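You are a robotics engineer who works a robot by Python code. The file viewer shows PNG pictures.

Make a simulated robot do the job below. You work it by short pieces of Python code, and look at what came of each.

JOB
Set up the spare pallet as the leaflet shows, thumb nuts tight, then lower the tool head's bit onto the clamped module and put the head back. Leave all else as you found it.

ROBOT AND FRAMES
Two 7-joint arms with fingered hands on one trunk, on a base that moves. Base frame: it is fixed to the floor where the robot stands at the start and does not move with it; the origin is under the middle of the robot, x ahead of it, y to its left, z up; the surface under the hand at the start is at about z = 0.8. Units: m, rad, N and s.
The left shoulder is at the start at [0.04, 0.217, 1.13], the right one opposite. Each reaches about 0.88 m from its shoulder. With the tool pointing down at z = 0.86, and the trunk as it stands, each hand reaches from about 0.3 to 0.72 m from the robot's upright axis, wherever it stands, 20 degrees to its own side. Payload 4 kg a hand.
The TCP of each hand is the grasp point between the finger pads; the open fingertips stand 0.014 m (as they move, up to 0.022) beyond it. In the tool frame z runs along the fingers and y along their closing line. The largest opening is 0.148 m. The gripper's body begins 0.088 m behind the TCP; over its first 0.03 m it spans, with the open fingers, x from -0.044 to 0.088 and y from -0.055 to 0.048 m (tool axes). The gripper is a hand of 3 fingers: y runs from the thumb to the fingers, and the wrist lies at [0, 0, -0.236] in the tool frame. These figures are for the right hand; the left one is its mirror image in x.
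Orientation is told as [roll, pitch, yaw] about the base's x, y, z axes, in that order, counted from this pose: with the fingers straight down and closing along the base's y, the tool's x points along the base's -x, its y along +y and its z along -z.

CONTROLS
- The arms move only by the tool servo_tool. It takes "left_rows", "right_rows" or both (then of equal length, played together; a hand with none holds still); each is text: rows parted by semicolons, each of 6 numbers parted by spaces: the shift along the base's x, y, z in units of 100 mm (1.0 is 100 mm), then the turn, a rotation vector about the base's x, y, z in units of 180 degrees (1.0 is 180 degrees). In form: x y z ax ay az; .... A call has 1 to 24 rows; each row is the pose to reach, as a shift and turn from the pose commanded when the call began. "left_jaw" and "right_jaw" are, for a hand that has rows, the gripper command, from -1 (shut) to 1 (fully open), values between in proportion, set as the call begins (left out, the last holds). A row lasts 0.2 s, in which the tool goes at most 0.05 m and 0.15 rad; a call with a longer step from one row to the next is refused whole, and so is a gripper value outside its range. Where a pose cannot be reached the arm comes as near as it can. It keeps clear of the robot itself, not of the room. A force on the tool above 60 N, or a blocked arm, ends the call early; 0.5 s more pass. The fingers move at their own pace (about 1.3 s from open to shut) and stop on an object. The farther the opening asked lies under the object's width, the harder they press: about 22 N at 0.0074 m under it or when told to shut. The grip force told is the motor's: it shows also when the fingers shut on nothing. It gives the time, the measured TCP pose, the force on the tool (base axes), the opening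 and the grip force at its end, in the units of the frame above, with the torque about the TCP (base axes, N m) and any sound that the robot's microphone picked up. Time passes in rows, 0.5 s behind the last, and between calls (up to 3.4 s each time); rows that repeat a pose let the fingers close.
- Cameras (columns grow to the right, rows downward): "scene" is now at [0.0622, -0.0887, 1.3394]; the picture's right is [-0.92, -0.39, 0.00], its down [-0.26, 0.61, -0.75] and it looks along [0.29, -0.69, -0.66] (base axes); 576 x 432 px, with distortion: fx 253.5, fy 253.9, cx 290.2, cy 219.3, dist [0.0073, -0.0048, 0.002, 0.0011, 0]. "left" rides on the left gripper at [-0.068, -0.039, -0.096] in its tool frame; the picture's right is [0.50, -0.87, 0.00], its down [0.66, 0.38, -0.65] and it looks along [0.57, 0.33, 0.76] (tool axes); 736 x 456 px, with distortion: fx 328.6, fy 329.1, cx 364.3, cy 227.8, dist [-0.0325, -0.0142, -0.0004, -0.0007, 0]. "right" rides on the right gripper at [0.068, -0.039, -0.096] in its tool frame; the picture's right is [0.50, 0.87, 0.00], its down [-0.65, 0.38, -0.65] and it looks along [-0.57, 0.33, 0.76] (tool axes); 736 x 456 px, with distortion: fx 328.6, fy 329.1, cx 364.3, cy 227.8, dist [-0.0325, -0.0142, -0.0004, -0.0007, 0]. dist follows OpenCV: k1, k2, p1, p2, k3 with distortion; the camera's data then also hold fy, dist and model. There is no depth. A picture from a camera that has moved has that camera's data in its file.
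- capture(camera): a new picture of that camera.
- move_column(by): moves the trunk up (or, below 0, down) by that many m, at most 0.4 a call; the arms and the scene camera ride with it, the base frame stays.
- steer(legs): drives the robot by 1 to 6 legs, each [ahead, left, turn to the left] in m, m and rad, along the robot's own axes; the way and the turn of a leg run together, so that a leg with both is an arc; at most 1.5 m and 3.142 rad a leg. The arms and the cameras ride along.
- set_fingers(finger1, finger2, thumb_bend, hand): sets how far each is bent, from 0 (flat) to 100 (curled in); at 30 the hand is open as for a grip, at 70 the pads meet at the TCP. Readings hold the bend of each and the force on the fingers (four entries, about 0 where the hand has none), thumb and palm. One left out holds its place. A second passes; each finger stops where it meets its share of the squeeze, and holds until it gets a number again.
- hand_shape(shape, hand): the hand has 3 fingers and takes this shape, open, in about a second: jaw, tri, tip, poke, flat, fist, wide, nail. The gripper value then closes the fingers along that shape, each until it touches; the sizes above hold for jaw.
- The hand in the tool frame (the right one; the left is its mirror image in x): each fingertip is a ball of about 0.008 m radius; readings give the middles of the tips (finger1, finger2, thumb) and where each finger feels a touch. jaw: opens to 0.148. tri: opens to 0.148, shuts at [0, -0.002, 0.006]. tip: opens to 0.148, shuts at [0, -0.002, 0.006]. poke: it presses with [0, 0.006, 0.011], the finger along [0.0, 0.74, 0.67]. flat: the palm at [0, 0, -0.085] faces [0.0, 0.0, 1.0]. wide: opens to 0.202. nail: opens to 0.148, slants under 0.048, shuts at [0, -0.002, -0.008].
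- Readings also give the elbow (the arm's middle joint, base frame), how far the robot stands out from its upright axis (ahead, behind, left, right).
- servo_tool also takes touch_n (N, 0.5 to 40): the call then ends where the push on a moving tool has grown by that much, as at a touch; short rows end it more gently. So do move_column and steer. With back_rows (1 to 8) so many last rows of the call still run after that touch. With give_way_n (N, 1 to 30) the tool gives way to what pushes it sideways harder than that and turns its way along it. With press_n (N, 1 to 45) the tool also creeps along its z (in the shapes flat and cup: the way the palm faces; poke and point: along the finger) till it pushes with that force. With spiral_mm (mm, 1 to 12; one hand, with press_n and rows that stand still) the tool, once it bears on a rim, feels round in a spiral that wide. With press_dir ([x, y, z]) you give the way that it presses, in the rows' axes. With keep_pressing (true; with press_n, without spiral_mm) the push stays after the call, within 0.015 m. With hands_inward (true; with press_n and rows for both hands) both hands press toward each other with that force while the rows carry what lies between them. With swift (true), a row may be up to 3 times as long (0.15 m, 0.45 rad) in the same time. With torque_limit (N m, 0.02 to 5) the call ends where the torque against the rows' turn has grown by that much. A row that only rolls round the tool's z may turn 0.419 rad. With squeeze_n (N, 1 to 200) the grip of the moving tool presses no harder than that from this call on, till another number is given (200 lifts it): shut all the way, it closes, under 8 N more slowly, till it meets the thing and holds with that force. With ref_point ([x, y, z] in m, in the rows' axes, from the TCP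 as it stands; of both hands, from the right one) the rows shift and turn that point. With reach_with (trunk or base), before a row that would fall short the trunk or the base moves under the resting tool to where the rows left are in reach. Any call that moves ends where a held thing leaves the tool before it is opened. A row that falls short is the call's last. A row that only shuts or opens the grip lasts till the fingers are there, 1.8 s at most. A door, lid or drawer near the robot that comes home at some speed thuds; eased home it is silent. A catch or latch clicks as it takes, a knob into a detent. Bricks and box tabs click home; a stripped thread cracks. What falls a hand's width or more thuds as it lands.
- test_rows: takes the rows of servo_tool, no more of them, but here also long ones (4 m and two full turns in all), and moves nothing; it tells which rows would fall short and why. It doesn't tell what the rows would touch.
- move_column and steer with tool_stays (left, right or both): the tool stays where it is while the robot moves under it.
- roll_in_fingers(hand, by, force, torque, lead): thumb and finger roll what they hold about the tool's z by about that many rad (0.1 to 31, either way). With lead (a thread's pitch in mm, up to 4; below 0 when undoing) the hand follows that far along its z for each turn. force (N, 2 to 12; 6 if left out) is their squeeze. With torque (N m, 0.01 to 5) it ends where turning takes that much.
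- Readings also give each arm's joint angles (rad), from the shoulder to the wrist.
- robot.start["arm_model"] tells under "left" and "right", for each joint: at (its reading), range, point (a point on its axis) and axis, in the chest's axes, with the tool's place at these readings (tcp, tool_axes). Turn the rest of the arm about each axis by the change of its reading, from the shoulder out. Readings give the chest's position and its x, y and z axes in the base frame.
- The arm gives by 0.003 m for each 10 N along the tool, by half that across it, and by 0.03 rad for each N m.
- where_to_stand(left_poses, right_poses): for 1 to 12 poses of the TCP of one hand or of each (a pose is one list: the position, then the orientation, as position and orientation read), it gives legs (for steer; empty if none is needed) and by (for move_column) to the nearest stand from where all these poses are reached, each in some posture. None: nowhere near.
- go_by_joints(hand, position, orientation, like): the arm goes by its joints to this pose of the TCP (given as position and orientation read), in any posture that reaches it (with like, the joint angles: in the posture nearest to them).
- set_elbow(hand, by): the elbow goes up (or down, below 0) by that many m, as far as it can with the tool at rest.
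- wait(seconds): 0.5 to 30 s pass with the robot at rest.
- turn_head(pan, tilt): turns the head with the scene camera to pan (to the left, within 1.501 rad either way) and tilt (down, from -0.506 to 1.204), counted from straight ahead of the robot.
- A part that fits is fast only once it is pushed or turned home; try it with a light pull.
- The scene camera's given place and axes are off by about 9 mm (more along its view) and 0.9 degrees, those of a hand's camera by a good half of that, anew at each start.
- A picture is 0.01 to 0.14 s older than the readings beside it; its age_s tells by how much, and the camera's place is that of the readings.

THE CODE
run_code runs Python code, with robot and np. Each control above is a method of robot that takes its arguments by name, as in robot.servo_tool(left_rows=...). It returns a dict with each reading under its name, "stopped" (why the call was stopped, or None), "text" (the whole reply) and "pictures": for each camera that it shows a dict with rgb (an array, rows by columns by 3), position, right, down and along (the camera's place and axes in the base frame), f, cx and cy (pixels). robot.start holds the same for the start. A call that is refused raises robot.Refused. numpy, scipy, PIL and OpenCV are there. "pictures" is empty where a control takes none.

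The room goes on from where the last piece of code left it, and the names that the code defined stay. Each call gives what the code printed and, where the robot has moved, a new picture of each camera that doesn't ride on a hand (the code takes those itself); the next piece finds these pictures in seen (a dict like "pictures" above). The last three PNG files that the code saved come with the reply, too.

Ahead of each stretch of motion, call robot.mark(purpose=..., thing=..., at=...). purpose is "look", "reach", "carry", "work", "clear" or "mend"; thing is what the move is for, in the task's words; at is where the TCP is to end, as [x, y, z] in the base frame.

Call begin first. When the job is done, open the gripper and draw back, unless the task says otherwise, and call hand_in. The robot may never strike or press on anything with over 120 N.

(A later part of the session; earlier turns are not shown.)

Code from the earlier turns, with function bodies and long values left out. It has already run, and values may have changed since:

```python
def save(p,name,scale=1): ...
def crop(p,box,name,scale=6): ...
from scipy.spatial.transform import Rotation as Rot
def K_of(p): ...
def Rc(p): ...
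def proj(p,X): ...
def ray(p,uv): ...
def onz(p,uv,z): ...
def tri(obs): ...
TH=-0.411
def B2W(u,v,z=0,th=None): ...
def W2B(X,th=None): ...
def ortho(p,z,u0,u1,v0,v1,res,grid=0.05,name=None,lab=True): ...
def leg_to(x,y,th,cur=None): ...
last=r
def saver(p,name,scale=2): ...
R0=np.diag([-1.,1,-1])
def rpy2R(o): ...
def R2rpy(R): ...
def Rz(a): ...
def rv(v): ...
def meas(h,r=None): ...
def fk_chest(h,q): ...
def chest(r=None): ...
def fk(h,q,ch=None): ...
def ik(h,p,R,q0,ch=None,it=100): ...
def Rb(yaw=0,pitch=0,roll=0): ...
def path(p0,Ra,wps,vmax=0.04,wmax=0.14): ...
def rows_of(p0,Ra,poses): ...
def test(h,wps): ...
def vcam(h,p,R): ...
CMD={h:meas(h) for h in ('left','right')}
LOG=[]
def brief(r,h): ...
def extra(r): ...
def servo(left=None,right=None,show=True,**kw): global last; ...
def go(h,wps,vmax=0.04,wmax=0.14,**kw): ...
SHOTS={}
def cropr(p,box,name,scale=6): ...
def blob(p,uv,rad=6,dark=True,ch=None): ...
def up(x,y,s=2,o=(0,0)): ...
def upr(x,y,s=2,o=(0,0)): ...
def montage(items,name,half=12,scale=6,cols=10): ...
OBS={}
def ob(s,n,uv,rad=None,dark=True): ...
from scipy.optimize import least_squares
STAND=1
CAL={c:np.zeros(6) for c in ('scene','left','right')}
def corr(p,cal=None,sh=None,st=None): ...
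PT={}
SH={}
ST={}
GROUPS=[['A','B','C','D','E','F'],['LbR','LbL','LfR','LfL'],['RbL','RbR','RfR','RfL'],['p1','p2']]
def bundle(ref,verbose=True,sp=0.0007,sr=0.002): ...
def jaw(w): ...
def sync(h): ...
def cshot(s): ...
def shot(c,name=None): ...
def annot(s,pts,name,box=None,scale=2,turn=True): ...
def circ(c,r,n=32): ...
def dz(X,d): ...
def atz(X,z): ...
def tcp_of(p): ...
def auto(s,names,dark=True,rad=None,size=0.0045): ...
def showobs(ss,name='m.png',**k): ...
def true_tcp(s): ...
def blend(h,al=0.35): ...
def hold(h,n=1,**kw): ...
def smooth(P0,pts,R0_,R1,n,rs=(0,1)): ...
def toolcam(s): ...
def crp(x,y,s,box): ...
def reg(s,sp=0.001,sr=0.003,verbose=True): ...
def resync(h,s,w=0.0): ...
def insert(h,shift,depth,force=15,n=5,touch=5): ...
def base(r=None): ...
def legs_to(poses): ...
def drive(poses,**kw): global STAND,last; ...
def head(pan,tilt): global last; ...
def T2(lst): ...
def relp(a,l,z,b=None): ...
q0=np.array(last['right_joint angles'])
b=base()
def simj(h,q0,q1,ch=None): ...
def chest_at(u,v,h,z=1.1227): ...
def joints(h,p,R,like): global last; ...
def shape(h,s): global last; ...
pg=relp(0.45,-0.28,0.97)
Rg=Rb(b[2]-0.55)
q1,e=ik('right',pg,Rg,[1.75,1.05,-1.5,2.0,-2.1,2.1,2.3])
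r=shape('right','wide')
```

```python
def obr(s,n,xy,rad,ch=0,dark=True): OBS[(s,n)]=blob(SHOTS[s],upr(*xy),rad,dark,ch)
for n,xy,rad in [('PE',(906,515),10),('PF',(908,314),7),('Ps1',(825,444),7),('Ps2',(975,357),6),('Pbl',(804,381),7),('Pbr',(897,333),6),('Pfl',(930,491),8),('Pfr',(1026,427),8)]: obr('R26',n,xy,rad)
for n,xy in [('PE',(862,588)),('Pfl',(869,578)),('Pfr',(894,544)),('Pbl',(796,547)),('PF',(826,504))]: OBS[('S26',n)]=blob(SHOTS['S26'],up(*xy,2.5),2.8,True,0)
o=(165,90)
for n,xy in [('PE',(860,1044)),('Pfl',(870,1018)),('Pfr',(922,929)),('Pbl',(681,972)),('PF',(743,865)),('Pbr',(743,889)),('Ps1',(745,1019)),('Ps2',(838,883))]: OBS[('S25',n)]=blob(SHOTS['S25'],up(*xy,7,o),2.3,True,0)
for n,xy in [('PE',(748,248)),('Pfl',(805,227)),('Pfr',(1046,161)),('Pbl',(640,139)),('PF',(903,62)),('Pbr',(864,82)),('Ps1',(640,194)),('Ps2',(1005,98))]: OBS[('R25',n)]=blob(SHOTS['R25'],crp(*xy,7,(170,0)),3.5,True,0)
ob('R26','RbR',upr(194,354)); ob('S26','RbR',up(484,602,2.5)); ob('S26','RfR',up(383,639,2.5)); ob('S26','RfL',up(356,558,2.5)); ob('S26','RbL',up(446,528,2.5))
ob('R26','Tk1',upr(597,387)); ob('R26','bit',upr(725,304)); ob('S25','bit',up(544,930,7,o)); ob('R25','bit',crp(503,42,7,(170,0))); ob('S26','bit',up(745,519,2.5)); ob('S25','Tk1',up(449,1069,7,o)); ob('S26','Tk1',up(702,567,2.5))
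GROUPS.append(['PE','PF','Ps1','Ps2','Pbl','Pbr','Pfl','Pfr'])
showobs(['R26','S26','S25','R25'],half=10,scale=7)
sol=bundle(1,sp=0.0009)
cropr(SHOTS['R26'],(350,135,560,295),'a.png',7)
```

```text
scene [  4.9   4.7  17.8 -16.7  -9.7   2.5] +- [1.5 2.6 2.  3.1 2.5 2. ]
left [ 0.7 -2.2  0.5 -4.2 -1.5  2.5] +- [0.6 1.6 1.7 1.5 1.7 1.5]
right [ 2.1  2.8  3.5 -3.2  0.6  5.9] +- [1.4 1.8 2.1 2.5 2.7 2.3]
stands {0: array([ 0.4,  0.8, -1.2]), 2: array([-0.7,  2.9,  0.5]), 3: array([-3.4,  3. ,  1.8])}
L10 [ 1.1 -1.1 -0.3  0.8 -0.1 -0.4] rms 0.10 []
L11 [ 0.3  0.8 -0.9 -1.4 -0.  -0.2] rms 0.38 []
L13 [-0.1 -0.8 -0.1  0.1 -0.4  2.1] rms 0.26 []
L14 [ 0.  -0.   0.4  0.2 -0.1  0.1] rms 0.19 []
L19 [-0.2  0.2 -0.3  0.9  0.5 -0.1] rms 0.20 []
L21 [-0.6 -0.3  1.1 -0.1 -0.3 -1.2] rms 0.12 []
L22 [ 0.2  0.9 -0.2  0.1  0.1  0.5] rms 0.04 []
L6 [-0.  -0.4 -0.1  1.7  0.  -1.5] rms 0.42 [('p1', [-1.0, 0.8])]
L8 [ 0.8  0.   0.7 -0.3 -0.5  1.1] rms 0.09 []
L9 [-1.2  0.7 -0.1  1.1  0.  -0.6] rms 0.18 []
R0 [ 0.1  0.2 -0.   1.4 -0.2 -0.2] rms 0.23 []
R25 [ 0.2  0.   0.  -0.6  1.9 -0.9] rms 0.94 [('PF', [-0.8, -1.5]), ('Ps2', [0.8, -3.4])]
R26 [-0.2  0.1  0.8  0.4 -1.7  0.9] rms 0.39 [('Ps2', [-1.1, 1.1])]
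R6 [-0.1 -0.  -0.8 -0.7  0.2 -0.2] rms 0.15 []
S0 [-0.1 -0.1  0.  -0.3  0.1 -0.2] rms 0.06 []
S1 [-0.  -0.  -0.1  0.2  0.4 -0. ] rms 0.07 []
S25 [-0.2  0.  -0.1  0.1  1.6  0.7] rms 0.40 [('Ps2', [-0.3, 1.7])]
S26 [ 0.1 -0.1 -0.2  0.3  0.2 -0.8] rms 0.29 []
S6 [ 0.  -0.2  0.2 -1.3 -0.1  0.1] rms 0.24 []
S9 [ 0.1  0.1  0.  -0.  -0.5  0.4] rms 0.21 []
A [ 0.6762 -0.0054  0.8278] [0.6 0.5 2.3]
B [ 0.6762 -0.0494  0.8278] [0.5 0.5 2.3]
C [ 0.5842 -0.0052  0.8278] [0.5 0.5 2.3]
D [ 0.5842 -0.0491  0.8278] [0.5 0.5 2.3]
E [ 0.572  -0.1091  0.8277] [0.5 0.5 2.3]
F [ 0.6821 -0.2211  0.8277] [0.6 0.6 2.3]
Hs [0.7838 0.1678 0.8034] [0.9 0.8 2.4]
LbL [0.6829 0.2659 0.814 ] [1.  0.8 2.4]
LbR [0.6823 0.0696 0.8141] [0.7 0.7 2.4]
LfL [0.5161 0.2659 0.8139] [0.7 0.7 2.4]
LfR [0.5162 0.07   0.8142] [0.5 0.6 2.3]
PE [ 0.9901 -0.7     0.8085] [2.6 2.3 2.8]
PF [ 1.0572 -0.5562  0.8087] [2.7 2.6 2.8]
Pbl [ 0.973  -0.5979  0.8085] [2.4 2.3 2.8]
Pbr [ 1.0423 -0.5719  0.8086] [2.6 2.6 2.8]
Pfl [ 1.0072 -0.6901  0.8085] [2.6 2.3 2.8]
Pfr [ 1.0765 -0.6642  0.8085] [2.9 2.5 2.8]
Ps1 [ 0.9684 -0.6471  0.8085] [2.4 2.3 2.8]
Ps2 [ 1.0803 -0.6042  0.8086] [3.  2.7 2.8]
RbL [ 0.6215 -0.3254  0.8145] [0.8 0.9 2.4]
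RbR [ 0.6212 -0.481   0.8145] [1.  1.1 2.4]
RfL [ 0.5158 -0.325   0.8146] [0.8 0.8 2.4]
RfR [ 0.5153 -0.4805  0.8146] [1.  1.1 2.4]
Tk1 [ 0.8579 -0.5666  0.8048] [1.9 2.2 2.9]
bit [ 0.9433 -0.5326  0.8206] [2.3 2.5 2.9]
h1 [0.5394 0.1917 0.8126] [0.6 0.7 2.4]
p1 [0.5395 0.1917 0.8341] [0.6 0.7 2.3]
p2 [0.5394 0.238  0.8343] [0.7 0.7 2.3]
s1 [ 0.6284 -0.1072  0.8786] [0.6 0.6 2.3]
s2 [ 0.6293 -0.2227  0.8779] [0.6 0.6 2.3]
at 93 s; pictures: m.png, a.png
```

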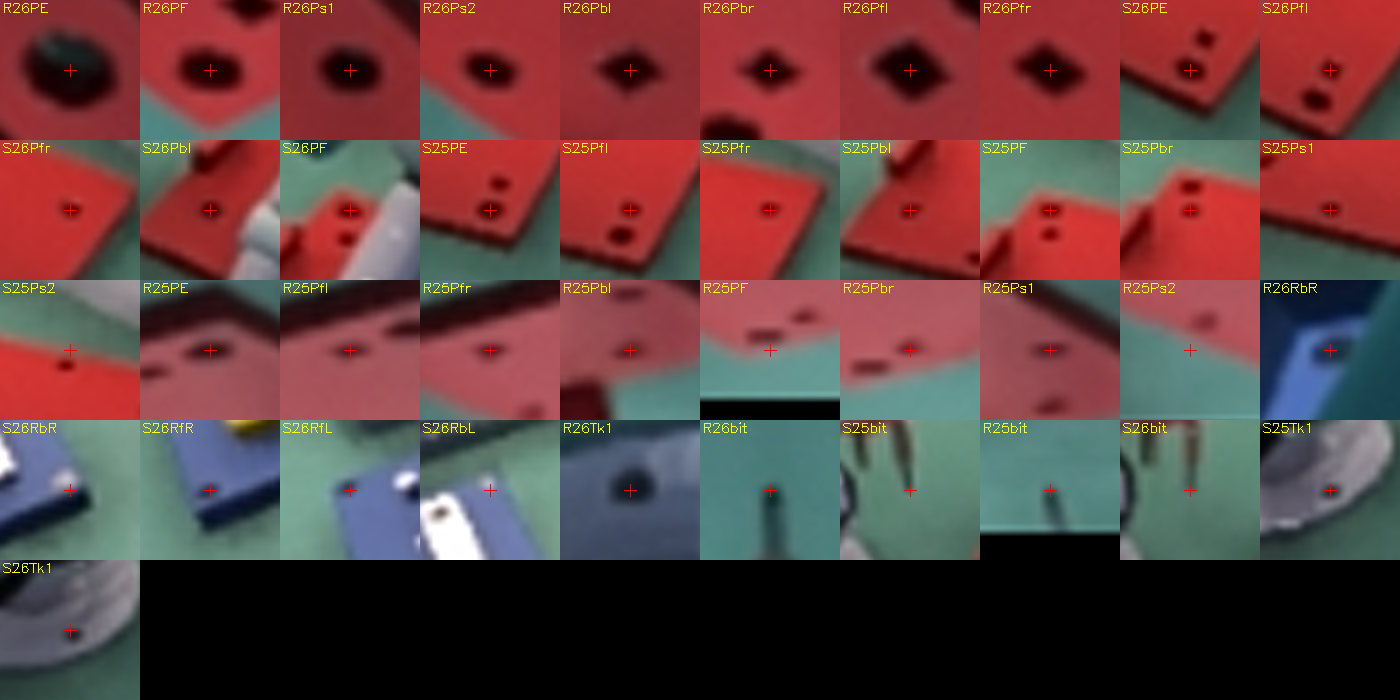

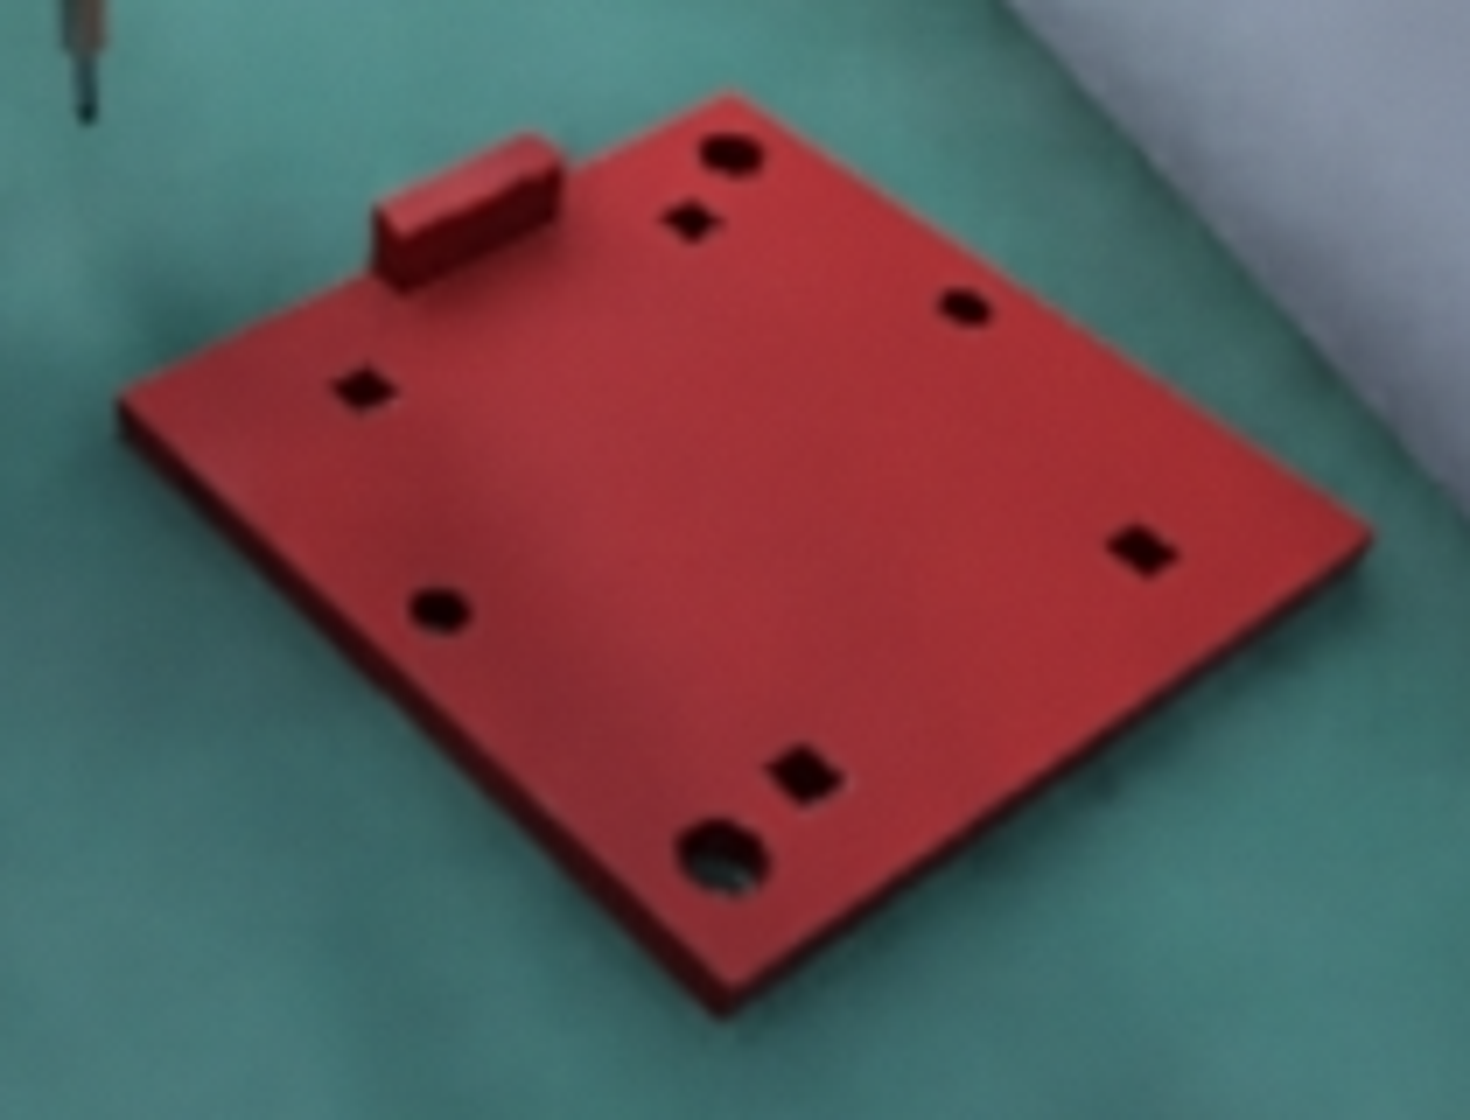

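```python
for k in [('R25','PF'),('R25','Ps2'),('S25','Ps2'),('S26','RbR'),('S26','RbL')]: OBS.pop(k,None)
sol=bundle(1,verbose=False,sp=0.0009)
print(ST,CAL['right']*1000)
q=cshot('R26'); zp=PT['PE'][2]; bx=(350,135)
cs={n:onz(q,crp(*xy,7,bx),zp) for n,xy in dict(fl=(722,988),bl=(119,401),br=(732,88),fr=(1376,535)).items()}
Pc=(PT['PE']+PT['PF'])/2; ev=PT['Ps1']-PT['Ps2']; ev[2]=0; ev/=np.linalg.norm(ev); eu=np.cross(ev,[0,0,1.])
print('centre',W2B(Pc),'tab dir',np.degrees(np.arctan2(*W2B(eu)[1::-1])))
loc=lambda X:np.round([np.dot(X-Pc,eu),np.dot(X-Pc,ev),X[2]],4)
for n in cs: print(n,loc(cs[n]))
for n in ['PE','PF','Ps1','Ps2','Pbl','Pbr','Pfl','Pfr']: print(n,loc(PT[n]))
def zbelow(q,X,uv,lo=-0.05,hi=0.05):
    zs=np.linspace(lo,hi,1001); e=np.linalg.norm(proj(q,X+np.outer(zs,[0,0,1]))-uv,axis=1); return zs[np.argmin(e)],e.min()
print('thick',zbelow(q,cs['fl'],crp(722,1021,7,bx)),zbelow(q,cs['bl'],crp(124,434,7,bx)))
t0=onz(q,crp(401,293,7,bx),zp); t1=onz(q,crp(559,212,7,bx),zp); print('tab foot',loc(t0),loc(t1),zbelow(q,t0,crp(397,239,7,bx)))
print('tab outer',loc(onz(q,crp(373,208,7,bx),zp+0.014)))
for n,lst in dict(redtip=[('R26',upr(757,230)),('S26',up(760,484,2.5)),('S25',up(565,828,7,o))],laser=[('R26',upr(634,303)),('S26',up(725,529,2.5))],
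  clamp=[('S25',up(567,725,7,o)),('S26',up(767,444,2.5))],lever=[('S25',up(548,515,7,o)),('S26',up(774,362,2.5))]).items():
    X,e=T2(lst); print(n,W2B(X),e)
print('post',W2B(onz(q,upr(1248,617),0.8)),W2B(onz(q,upr(1283,655),0.8)),'panel',W2B(onz(q,upr(1050,350),0.8)))
```

```text
{0: array([ 0.0004,  0.0005, -0.0009]), 2: array([-0.0009,  0.0016, -0.0024]), 3: array([-0.0023,  0.0023, -0.0015])} [ 2.2437  2.3454  3.8974 -5.3807  0.9016  6.1986]
centre [ 1.0225 -0.6317  0.8098] tab dir 110.47625581544513
fl [-0.0701  0.0716  0.8098]
bl [0.0672 0.0706 0.8098]
br [ 0.0693 -0.0712  0.8098]
fr [-0.0715 -0.0688  0.8098]
PE [-0.0551  0.0567  0.8098]
PF [ 0.0551 -0.0567  0.8098]
Ps1 [0.0019 0.0583 0.8098]
Ps2 [ 0.0019 -0.0582  0.8098]
Pbl [0.0461 0.0367 0.8098]
Pbr [ 0.046  -0.0371  0.8098]
Pfl [-0.0519  0.0374  0.8098]
Pfr [-0.0521 -0.0364  0.8098]
thick (np.float64(-0.007199999999999998), np.float64(1.5008255596479834)) (np.float64(-0.007400000000000004), np.float64(0.6130042257877074))
tab foot [0.0608 0.0165 0.8098] [ 0.0611 -0.02    0.8098] (np.float64(0.0114), np.float64(1.3222642907499762))
tab outer [0.0681 0.0178 0.8238]
redtip [ 0.9612 -0.5402  0.8715] [array([ 0.2, -0.1]), array([-0.1, -0.3]), array([0.2, 0.2])]
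laser [ 0.8849 -0.5775  0.8617] [array([ 0.3, -1.7]), array([ 0. , -0.6])]
clamp [ 0.9666 -0.5442  0.9276] [array([ 0., -0.]), array([-0.,  0.])]
lever [ 0.9629 -0.5546  1.0339] [array([ 0.1, -0. ]), array([-0.1,  0. ])]
post [ 1.1182 -0.7912  0.8   ] [ 1.1202 -0.8108  0.8   ] panel [ 1.1331 -0.606   0.8   ]
at 93 s; pictures: none, as the robot has not moved
```

```python
def inv_st(X,stand=None):
    "map point -> the robot's own coordinates at this stand"
    st=ST.get(STAND if stand is None else stand)
    if st is None: return np.array(X,float)
    piv=B2W(0.3,-0.13); return piv+Rz(-st[2])@(np.asarray(X)-np.r_[st[:2],0]-piv)
def wjaw(w): return float(np.clip(2*w/0.2015-1,-1,1))
yawP=np.arctan2(*W2B(eu)[1::-1])-np.pi/2
G=Pc+0.012*eu
resync('right','R26',0.0)
c=CMD['right']; print(W2B(c[0]),W2B(G),np.degrees(yawP))
rows=smooth(c[0],[B2W(0.955,-0.74,0.925),B2W(1.0,-0.67,0.88),atz(G,0.85)],c[1],Rb(yawP),12,(0,0.7))
print(test('right',rows))
robot.mark(purpose="reach", thing="red nest plate", at=list(map(float,atz(G,0.812))))
r=servo(right=rows,right_jaw=wjaw(0.181))
print(r['right_fingertips'],r['right_bend'],W2B(r['right_elbow']))
shot('right','R27'); shot('scene','S27')
annot('R27',{n:PT[n] for n in PT},'a.png'); crop(SHOTS['S27'],(230,40,470,280),'b.png',5)
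```

```text
[ 0.8916 -0.7895  0.9699] [ 1.0183 -0.6204  0.8098] 20.476255815445125
every row is in reach
right fingertips at the last pose, as now bent (base frame): [[0.594, -0.914, 0.86], [0.783, -0.925, 0.86], [0.679, -1.083, 0.862]]
right B=[ 1.0149 -0.6208  0.8524] rpy=[-0.004 -0.001  0.359] F=[-1.  -0.3 -0.2] M=[-0.01  0.02 -0.04] w=0.1802 g=0.0 ff=[0.1, 0.0, 0.1, 0.0, 0.1, 0.0] q=[ 1.49  0.57 -1.52  0.78 -2.22  1.85  2.16]
  t=95.9 stopped=None right joints allow a turn about the tool's z of: [0.873, -5.236]
[[0.0862, 0.0502, -0.0056], [-0.0859, 0.0503, -0.0044], [0.0, -0.0992, -0.0054]] [16.0, 16.0, 12.0] [ 0.9729 -0.9038  1.1053]
at 96 s; pictures: scene, a.png, b.png
```

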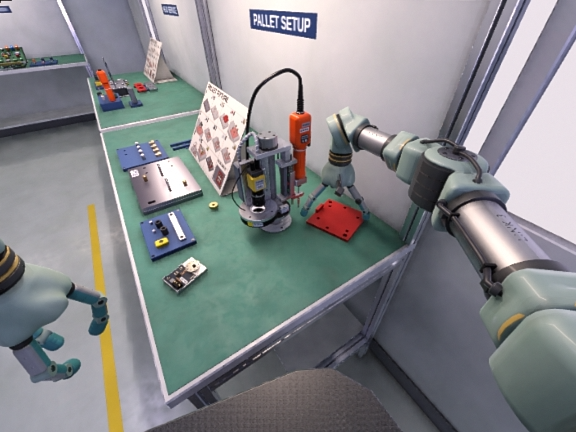

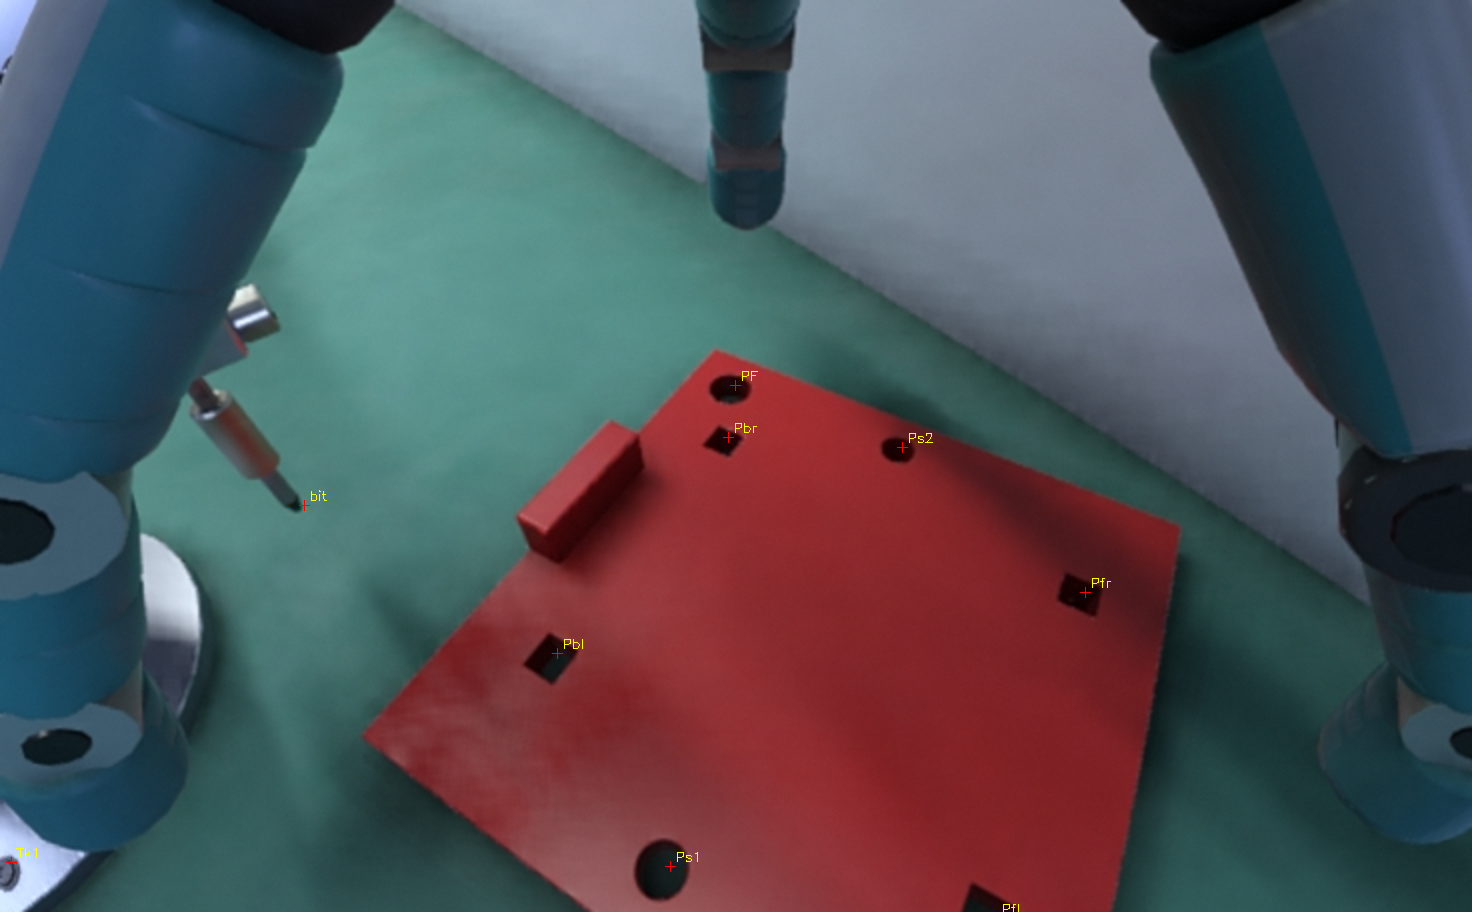

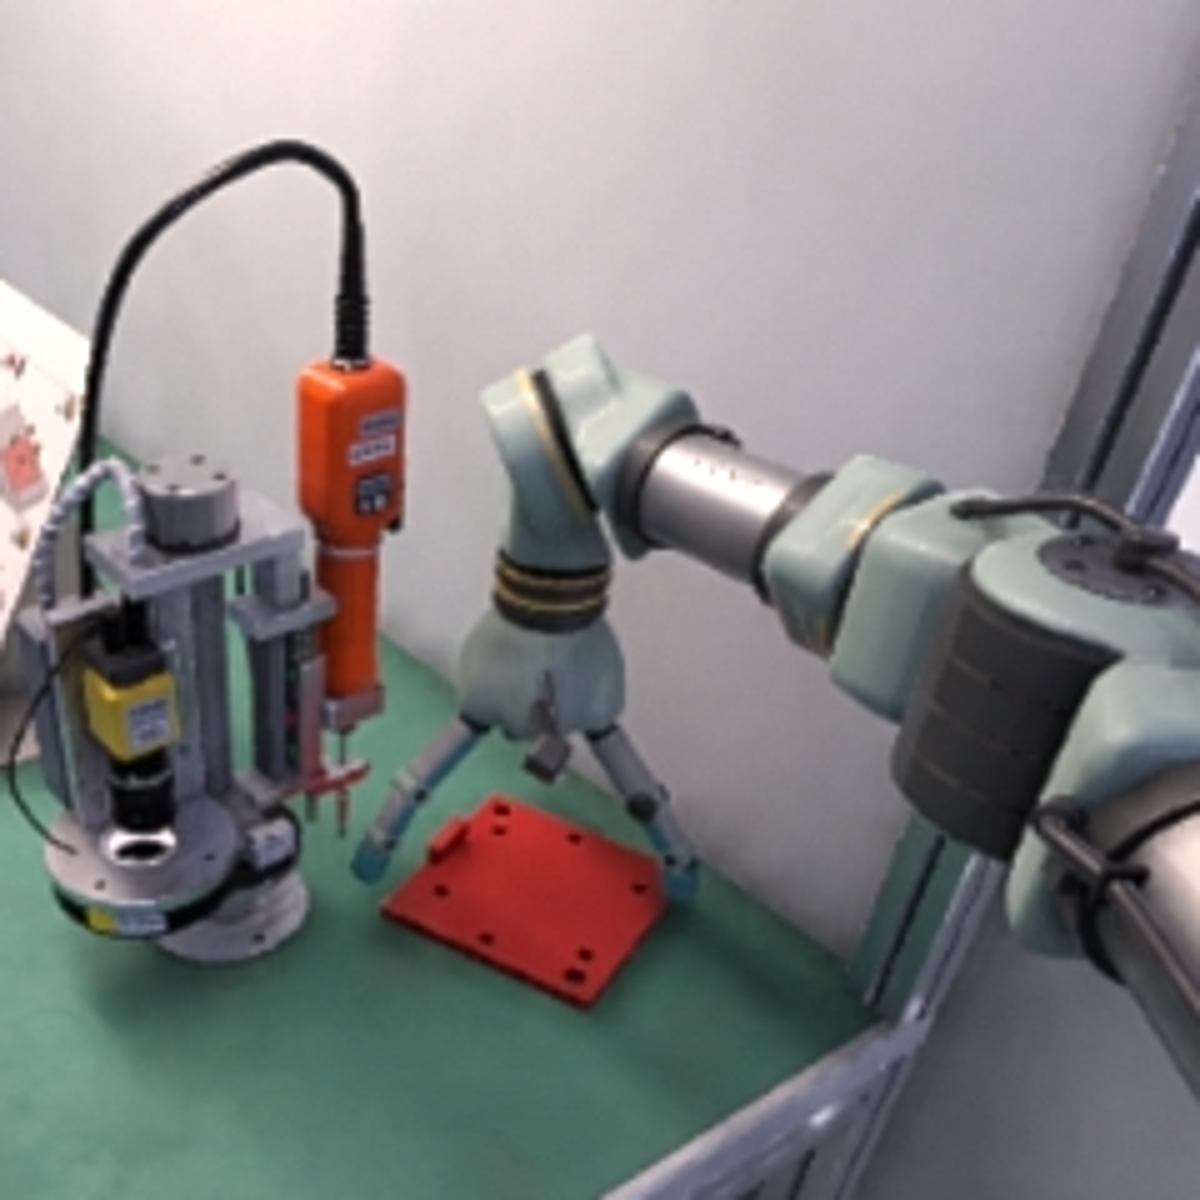

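```python
def blob2(p,uv,rad,ch=0):
    "centroid of the area darker than half the ring, in one channel"
    g=p['rgb'][...,ch].astype(float); u,v=uv
    for it in range(3):
        x0,y0=int(round(u)),int(round(v)); R_=int(np.ceil(rad))+1
        ys,xs=np.mgrid[max(0,y0-R_):min(g.shape[0],y0+R_+1),max(0,x0-R_):min(g.shape[1],x0+R_+1)]
        w=g[ys,xs]; d=np.hypot(xs-u,ys-v); bg=np.median(w[(d>rad-1)&(d<rad+1)])
        a=np.clip((0.78*bg-w)/(0.25*bg),0,1)*(d<rad)
        u,v=(a*xs).sum()/a.sum(),(a*ys).sum()/a.sum()
    return np.array([u,v])
for n,xy,rad in [('PF',(730,389),13),('Pbr',(722,441),12),('Ps2',(898,450),11),('Pfr',(1080,595),16),('Pbl',(551,659),17),('Ps1',(662,870),19)]: OBS[('R27',n)]=blob2(SHOTS['R27'],upr(*xy),rad)
ob('R27','bit',upr(298,508)); ob('R27','Tk1',upr(6,873))
showobs(['R27'],half=20,scale=4,cols=8)
sol=bundle(1,verbose=False,sp=0.0009)
print(ST,CAL['right']*1000,SH['R27']*1000)
q=cshot('R27'); zp=PT['PF'][2]
Pc=(PT['PE']+PT['PF'])/2; ev=PT['Ps1']-PT['Ps2']; ev[2]=0; ev/=np.linalg.norm(ev); eu=np.cross(ev,[0,0,1.])
print('centre',W2B(Pc),'tab dir',np.degrees(np.arctan2(*W2B(eu)[1::-1])))
for n,xy in dict(bl=(363,737),br=(716,349),fr=(1181,527),e1=(590,911),e2=(1113,911)).items(): print(n,loc(onz(q,upr(*xy),zp)))
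for n in ['PE','PF','Ps1','Ps2','Pbl','Pbr','Pfl','Pfr']: print(n,loc(PT[n]))
def toown(s):
    "true tcp of a shot in map coordinates"
    a,Ra=true_tcp(s); st=ST.get(SHOTS[s]['stand'])
    if st is not None:
        Q=Rz(st[2]); piv=B2W(0.3,-0.13); a=piv+Q@(a-piv)+np.r_[st[:2],0]; Ra=Q@Ra
    return a,Ra
def resync(h,s):
    a,Ra=toown(s); m,Rm=SHOTS[s]['meas']
    st=ST.get(SHOTS[s]['stand']); Rm=Rm if st is None else Rz(st[2])@Rm
    CMD[h]=(a,rv(0.4*Rot.from_matrix(Rm@Ra.T).as_rotvec())@Ra)
resync('right','R27'); print(W2B(CMD['right'][0]),Rot.from_matrix(Rz(-TH)@CMD['right'][1]@R0).as_euler('xyz'))
```

```text
{0: array([ 0.0002,  0.0002, -0.0012]), 2: array([-0.0005,  0.0016, -0.0013]), 3: array([-0.001 ,  0.0024, -0.0017])} [ 2.182   3.1047  4.4487 -4.1392  2.1736  6.1805] [ 0.4321 -0.2224 -0.0135  0.5063  0.3967 -0.8425]
centre [ 1.0226 -0.6304  0.8093] tab dir 110.31084284090119
bl [0.0683 0.0698 0.8093]
br [ 0.0685 -0.07    0.8093]
fr [-0.0708 -0.0697  0.8093]
e1 [0.0094 0.0697 0.8093]
e2 [-0.071   0.0247  0.8093]
PE [-0.0553  0.0562  0.8093]
PF [ 0.0553 -0.0562  0.8093]
Ps1 [0.0022 0.058  0.8093]
Ps2 [ 0.0022 -0.0587  0.8093]
Pbl [0.0459 0.0368 0.8093]
Pbr [ 0.046  -0.0369  0.8094]
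Pfl [-0.052   0.0369  0.8093]
Pfr [-0.0517 -0.0371  0.8093]
[ 1.0145 -0.6189  0.8516] [-0.0043  0.0009  0.3564]
at 96 s; pictures: m.png
```

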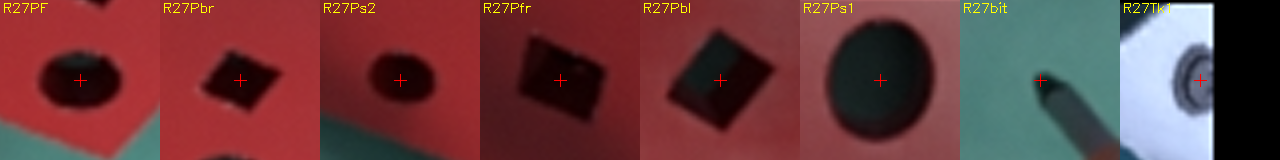

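```python
yawP=np.arctan2(*W2B(eu)[1::-1])-np.pi/2
G=Pc+0.011*eu
r=go('right',[(atz(G,0.824),Rb(yawP))],vmax=0.015,right_jaw=wjaw(0.173))
shot('right','R28')
for n,rad in [('PF',15),('Pbr',14),('Ps2',13),('Pfr',18),('Pbl',20)]: OBS[('R28',n)]=blob2(SHOTS['R28'],proj(cshot('R28'),PT[n])[0],rad)
reg('R28'); resync('right','R28'); print('off',W2B(CMD['right'][0]-G),Rot.from_matrix(Rz(-TH)@CMD['right'][1]@R0).as_euler('xyz'),r['right_fingertips'])
annot('R28',{n:PT[n] for n in PT},'a.png')
```

```text
right B=[ 1.019  -0.6226  0.8226] rpy=[ 0.007 -0.001  0.358] F=[ 0.3 -0.3 -0.3] M=[-0.02  0.01  0.02] w=0.1720 g=0.1 ff=[0.0, 0.0, 0.0, 0.0, 0.0, 0.1] q=[ 1.44  0.58 -1.49  0.77 -2.21  1.78  2.18]
  t=97.6 stopped=None right joints allow a turn about the tool's z of: [0.873, -5.236]
R28 shift [ 1.6 -0.3  0.3 -0.1 -0.  -1.2] res {'PF': [-0.2, -0.1], 'Pbr': [0.1, -0.0], 'Ps2': [-0.3, 0.2], 'Pfr': [0.2, 0.0], 'Pbl': [0.1, 0.1]} tcp [ 1.0223 -0.6217  0.8232]
off [ 0.0007 -0.001   0.0138] [ 0.0074 -0.0013  0.3559] [[0.0821, 0.0473, -0.0018], [-0.0824, 0.0479, -0.0028], [-0.0003, -0.0949, -0.0026]]
at 98 s; pictures: scene, a.png
```

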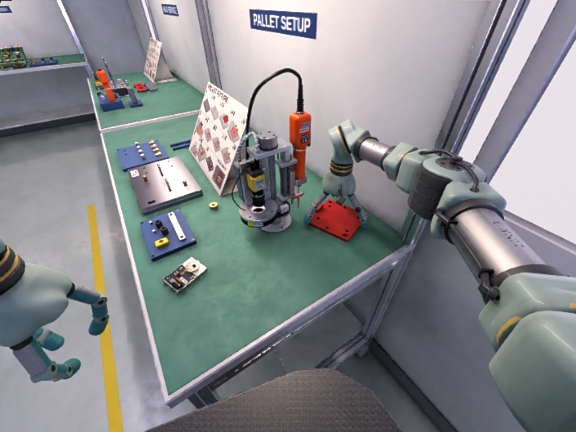

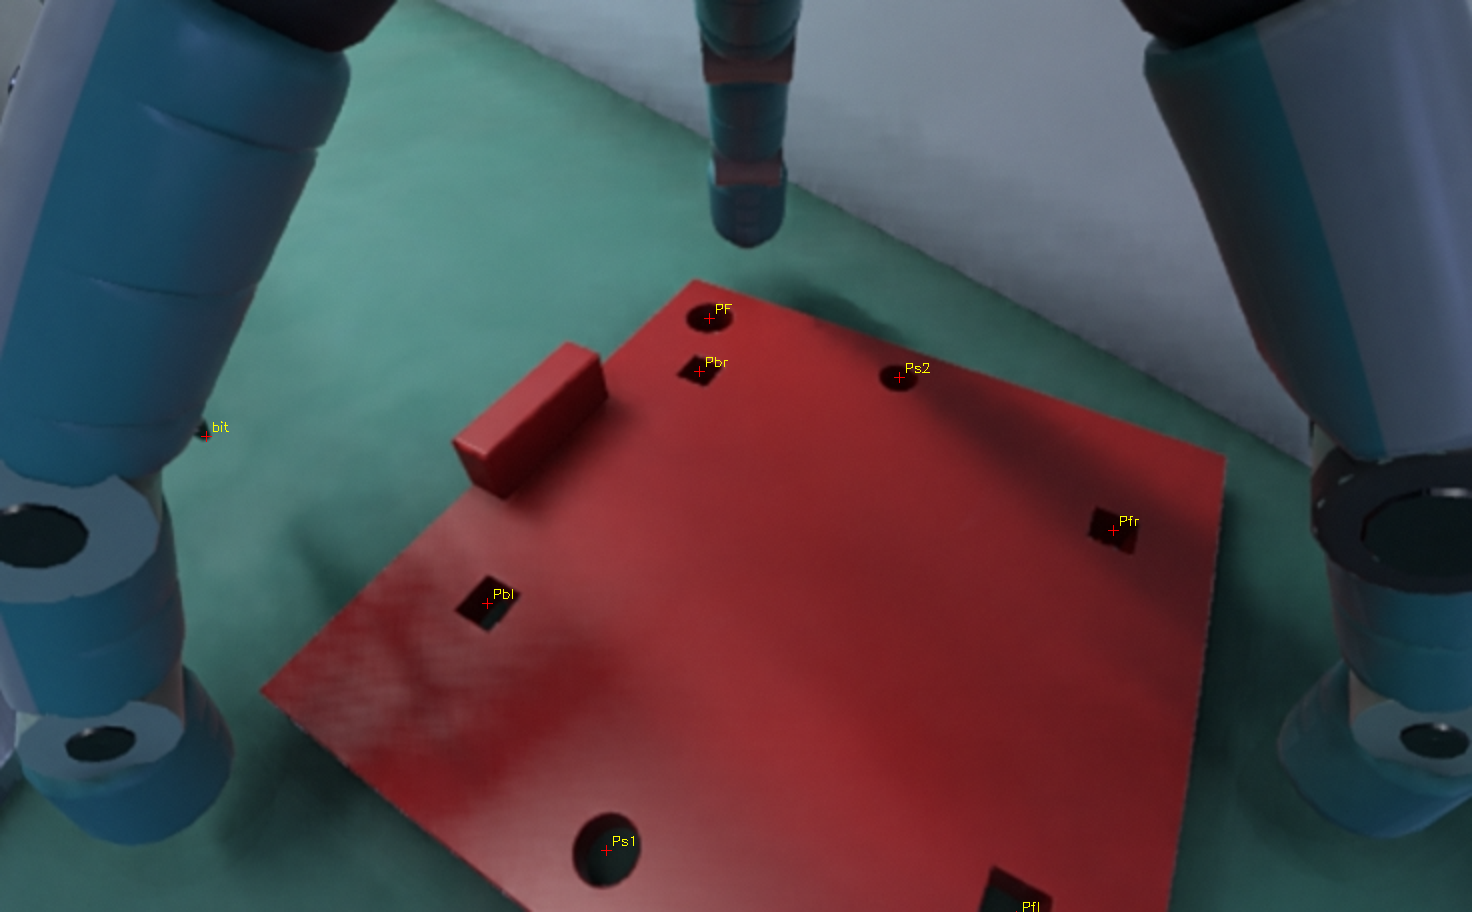

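```python
c=CMD['right']; Rt=rv(0.6*Rot.from_matrix(Rb(yawP)@c[1].T).as_rotvec())@c[1]
rows=path(c[0],c[1],[(atz(G,0.815),Rt)],vmax=0.005)+path(atz(G,0.815),Rt,[(atz(G,0.799),Rt)],vmax=0.003)
r=servo(right=rows,touch_n=3)
print(r['right_fingertips'])
shot('right','R29'); annot('R29',{n:PT[n] for n in PT},'a.png')
```

```text
right B=[ 1.021  -0.621   0.8049] rpy=[-0.002 -0.003  0.358] F=[-0.1 -0.6  0.5] M=[0.01 0.06 0.01] w=0.1724 g=0.1 ff=[0.6, 0.4, 0.0, 0.0, 0.4, 0.0] q=[ 1.41  0.55 -1.49  0.7  -2.2   1.75  2.16]
  t=99.7 stopped=stopped in row 8 (right hand): the force on the tool changed by as much as was asked; the commanded pose now lies on the row's line, as far along as the tool got right joints allow a turn about the tool's z of: [0.873, -5.236] | stopped in row 8 (right hand): the force on the tool changed by as much as was asked; the commanded pose now lies on the row's line, as far along as the tool got
[[0.0829, 0.047, -0.0027], [-0.0824, 0.0479, -0.0028], [-0.0003, -0.0949, -0.0026]]
at 100 s; pictures: scene, a.png
```

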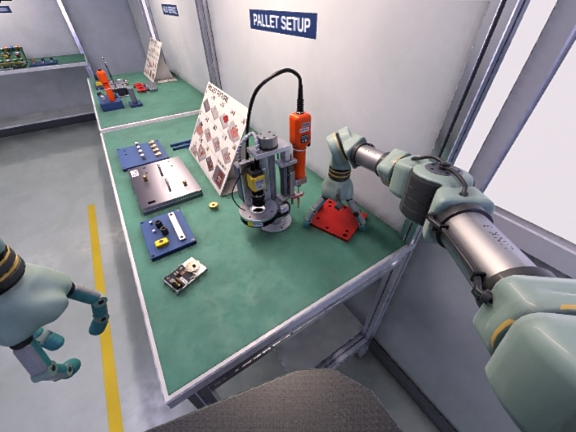

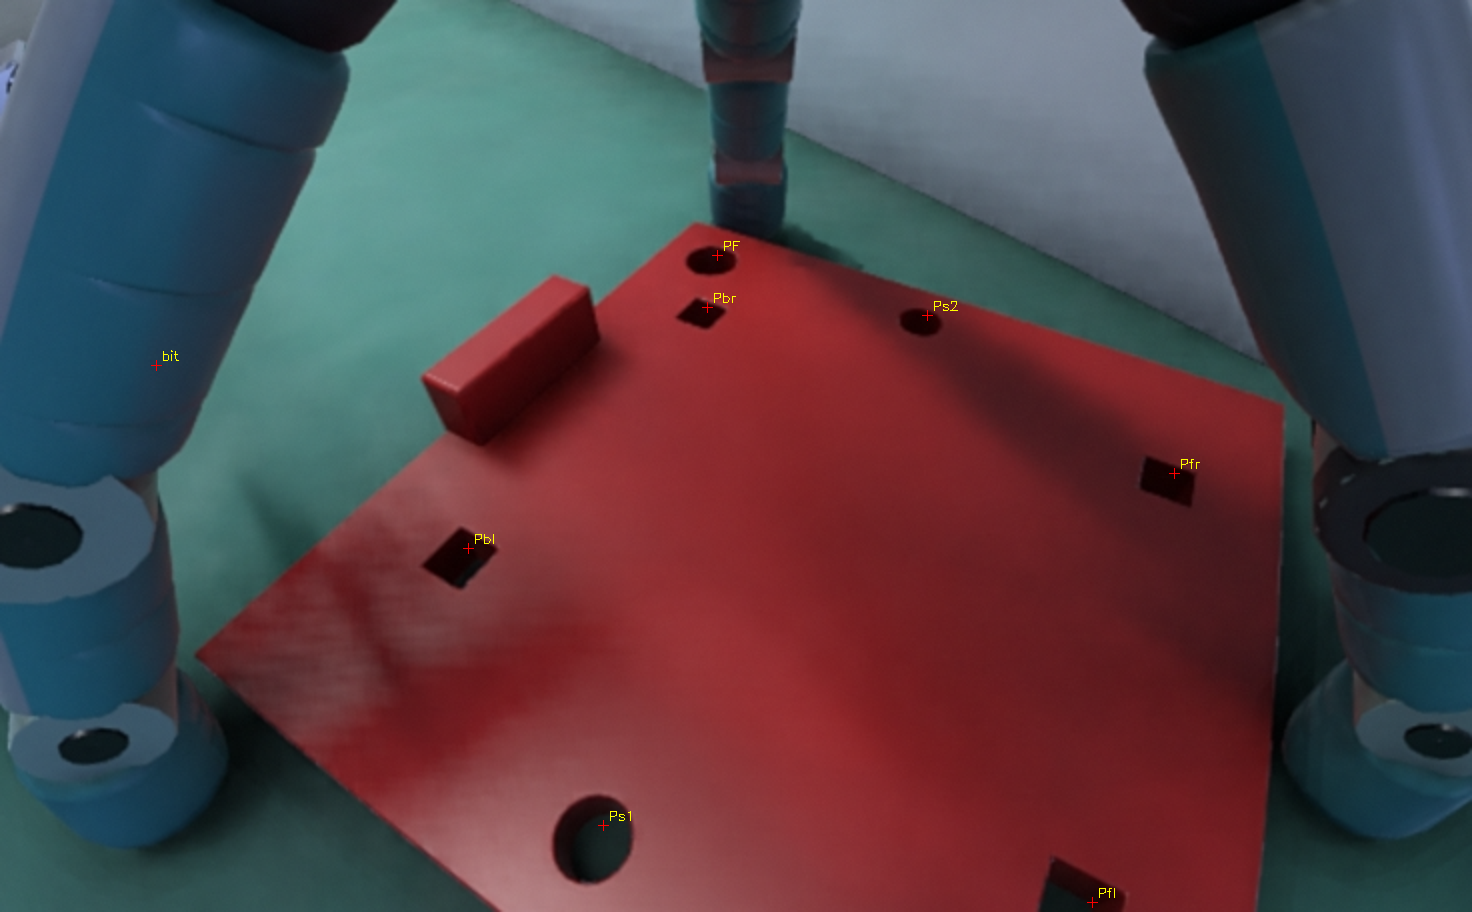

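```python
r=hold('right',5,right_jaw=-1,press_n=4,squeeze_n=200)
print(r['right_fingertips'],r['right_bend'])
print([l for l in r['text'].split('\n') if 'touch' in l])
shot('right','R30'); annot('R30',{n:PT[n] for n in PT},'a.png')
```

```text
right B=[ 1.0204 -0.6194  0.8103] rpy=[ 0.006 -0.002  0.355] F=[-0.  -0.2  5.2] M=[ 0.03  0.13 -0.01] w=0.1611 g=21.8 ff=[17.0, 16.3, 0.1, 0.0, 17.0, 0.0] q=[ 1.41  0.55 -1.49  0.71 -2.2   1.75  2.16]
  t=101.6 stopped=None right joints allow a turn about the tool's z of: [0.873, -5.236]
[[0.0758, 0.0428, 0.0029], [-0.075, 0.0425, 0.0022], [-0.0005, -0.0887, 0.002]] [26.0, 26.0, 18.0]
['right_touch: [[0.0709, 0.0419, 0.0014], [-0.0703, 0.0421, -0.0003], [0.0003, -0.084, -0.0007]]']
at 102 s; pictures: scene, a.png
```

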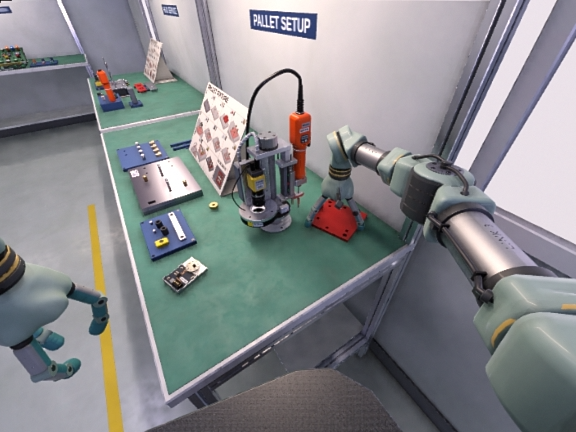

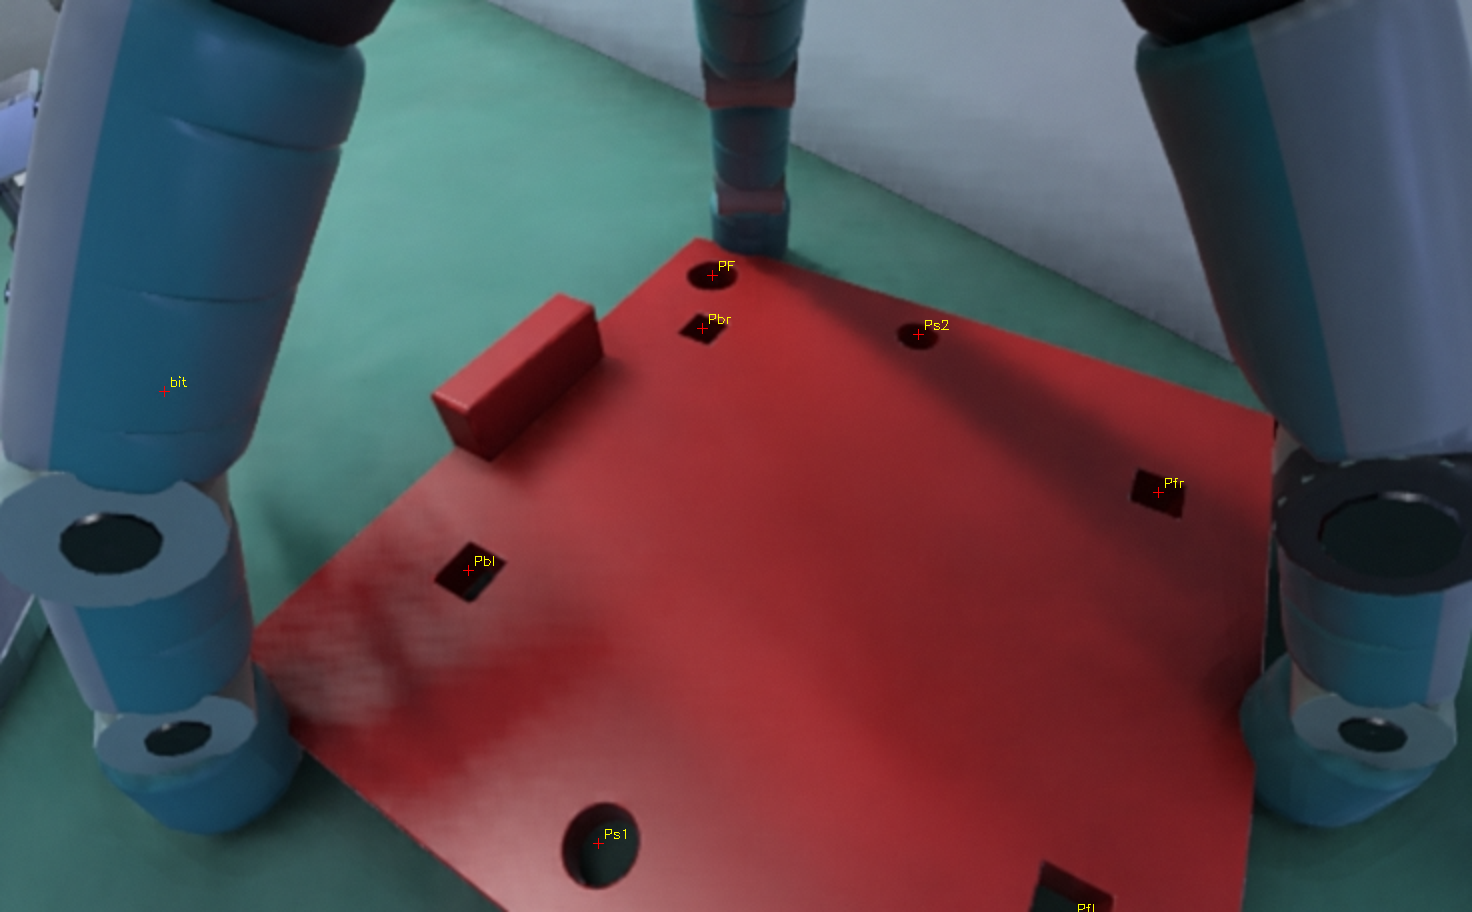

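```python
robot.mark(purpose="carry", thing="red nest plate", at=list(map(float,B2W(0.638,-0.165,0.84))))
c=CMD['right']
r=servo(right=[(dz(c[0],d),c[1]) for d in (0.002,0.005,0.009,0.014,0.014,0.014)])
print(r['right_fingertips'],r.get('right_touch'))
shot('right','R31'); annot('R31',{n:PT[n] for n in PT},'a.png')
PL={n:np.array([np.dot(PT[n]-Pc,eu),np.dot(PT[n]-Pc,ev),0]) for n in ['PE','PF','Ps1','Ps2','Pbl','Pbr','Pfl','Pfr']}
def plate_in_tool(s,init,names=(('PF',15),('Pbr',14),('Ps2',13),('Pfr',18),('Pbl',21),('Ps1',26))):
    tc=toolcam(s); t,Rp=init; uv={}
    for n,rad in names: uv[n]=blob2(SHOTS[s],proj(tc,t+Rp@PL[n])[0],rad)
    X=np.array([PL[n] for n in uv]); U=np.array(list(uv.values()))
    f=lambda x:(proj(tc,t+x[:3]+X@(rv(x[3:])@Rp).T)-U).ravel()
    sol=least_squares(f,np.zeros(6),x_scale=0.001); x=sol.x
    return (t+x[:3],rv(x[3:])@Rp),np.abs(sol.fun).max()
a,Ra=toown('R30'); init=(Ra.T@(Pc-a),Ra.T@np.array([eu,ev,[0,0,1]]).T)
for s in ['R30','R31']:
    PIT,e=plate_in_tool(s,init); print(s,PIT[0],Rot.from_matrix(PIT[1]@np.array([[0,1,0],[1,0,0],[0,0,-1.]]).T).as_rotvec(),e)
```

```text
right B=[ 1.0209 -0.6187  0.8188] rpy=[-0.002 -0.003  0.357] F=[ 1.   0.3 -4.6] M=[ 0.03 -0.01 -0.03] w=0.1510 g=22.1 ff=[20.8, 20.8, 0.1, 0.0, 14.2, 0.0] q=[ 1.43  0.56 -1.5   0.73 -2.2   1.78  2.16]
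  t=103.3 stopped=None right joints allow a turn about the tool's z of: [0.873, -5.236]
[[0.0753, 0.0409, 0.0034], [-0.0748, 0.0402, 0.0026], [0.0004, -0.0832, 0.0044]] [[0.07, 0.0404, 0.0027], [-0.0696, 0.0413, 0.0018], [0.0003, -0.0782, 0.0019]]
R30 [ 0.0011 -0.0123 -0.0003] [ 0.001  -0.0029 -0.0011] 0.6827012424409986
R31 [ 0.0009 -0.007   0.0023] [ 0.0059 -0.0042  0.0012] 0.4287078402126099
at 103 s; pictures: scene, a.png
```

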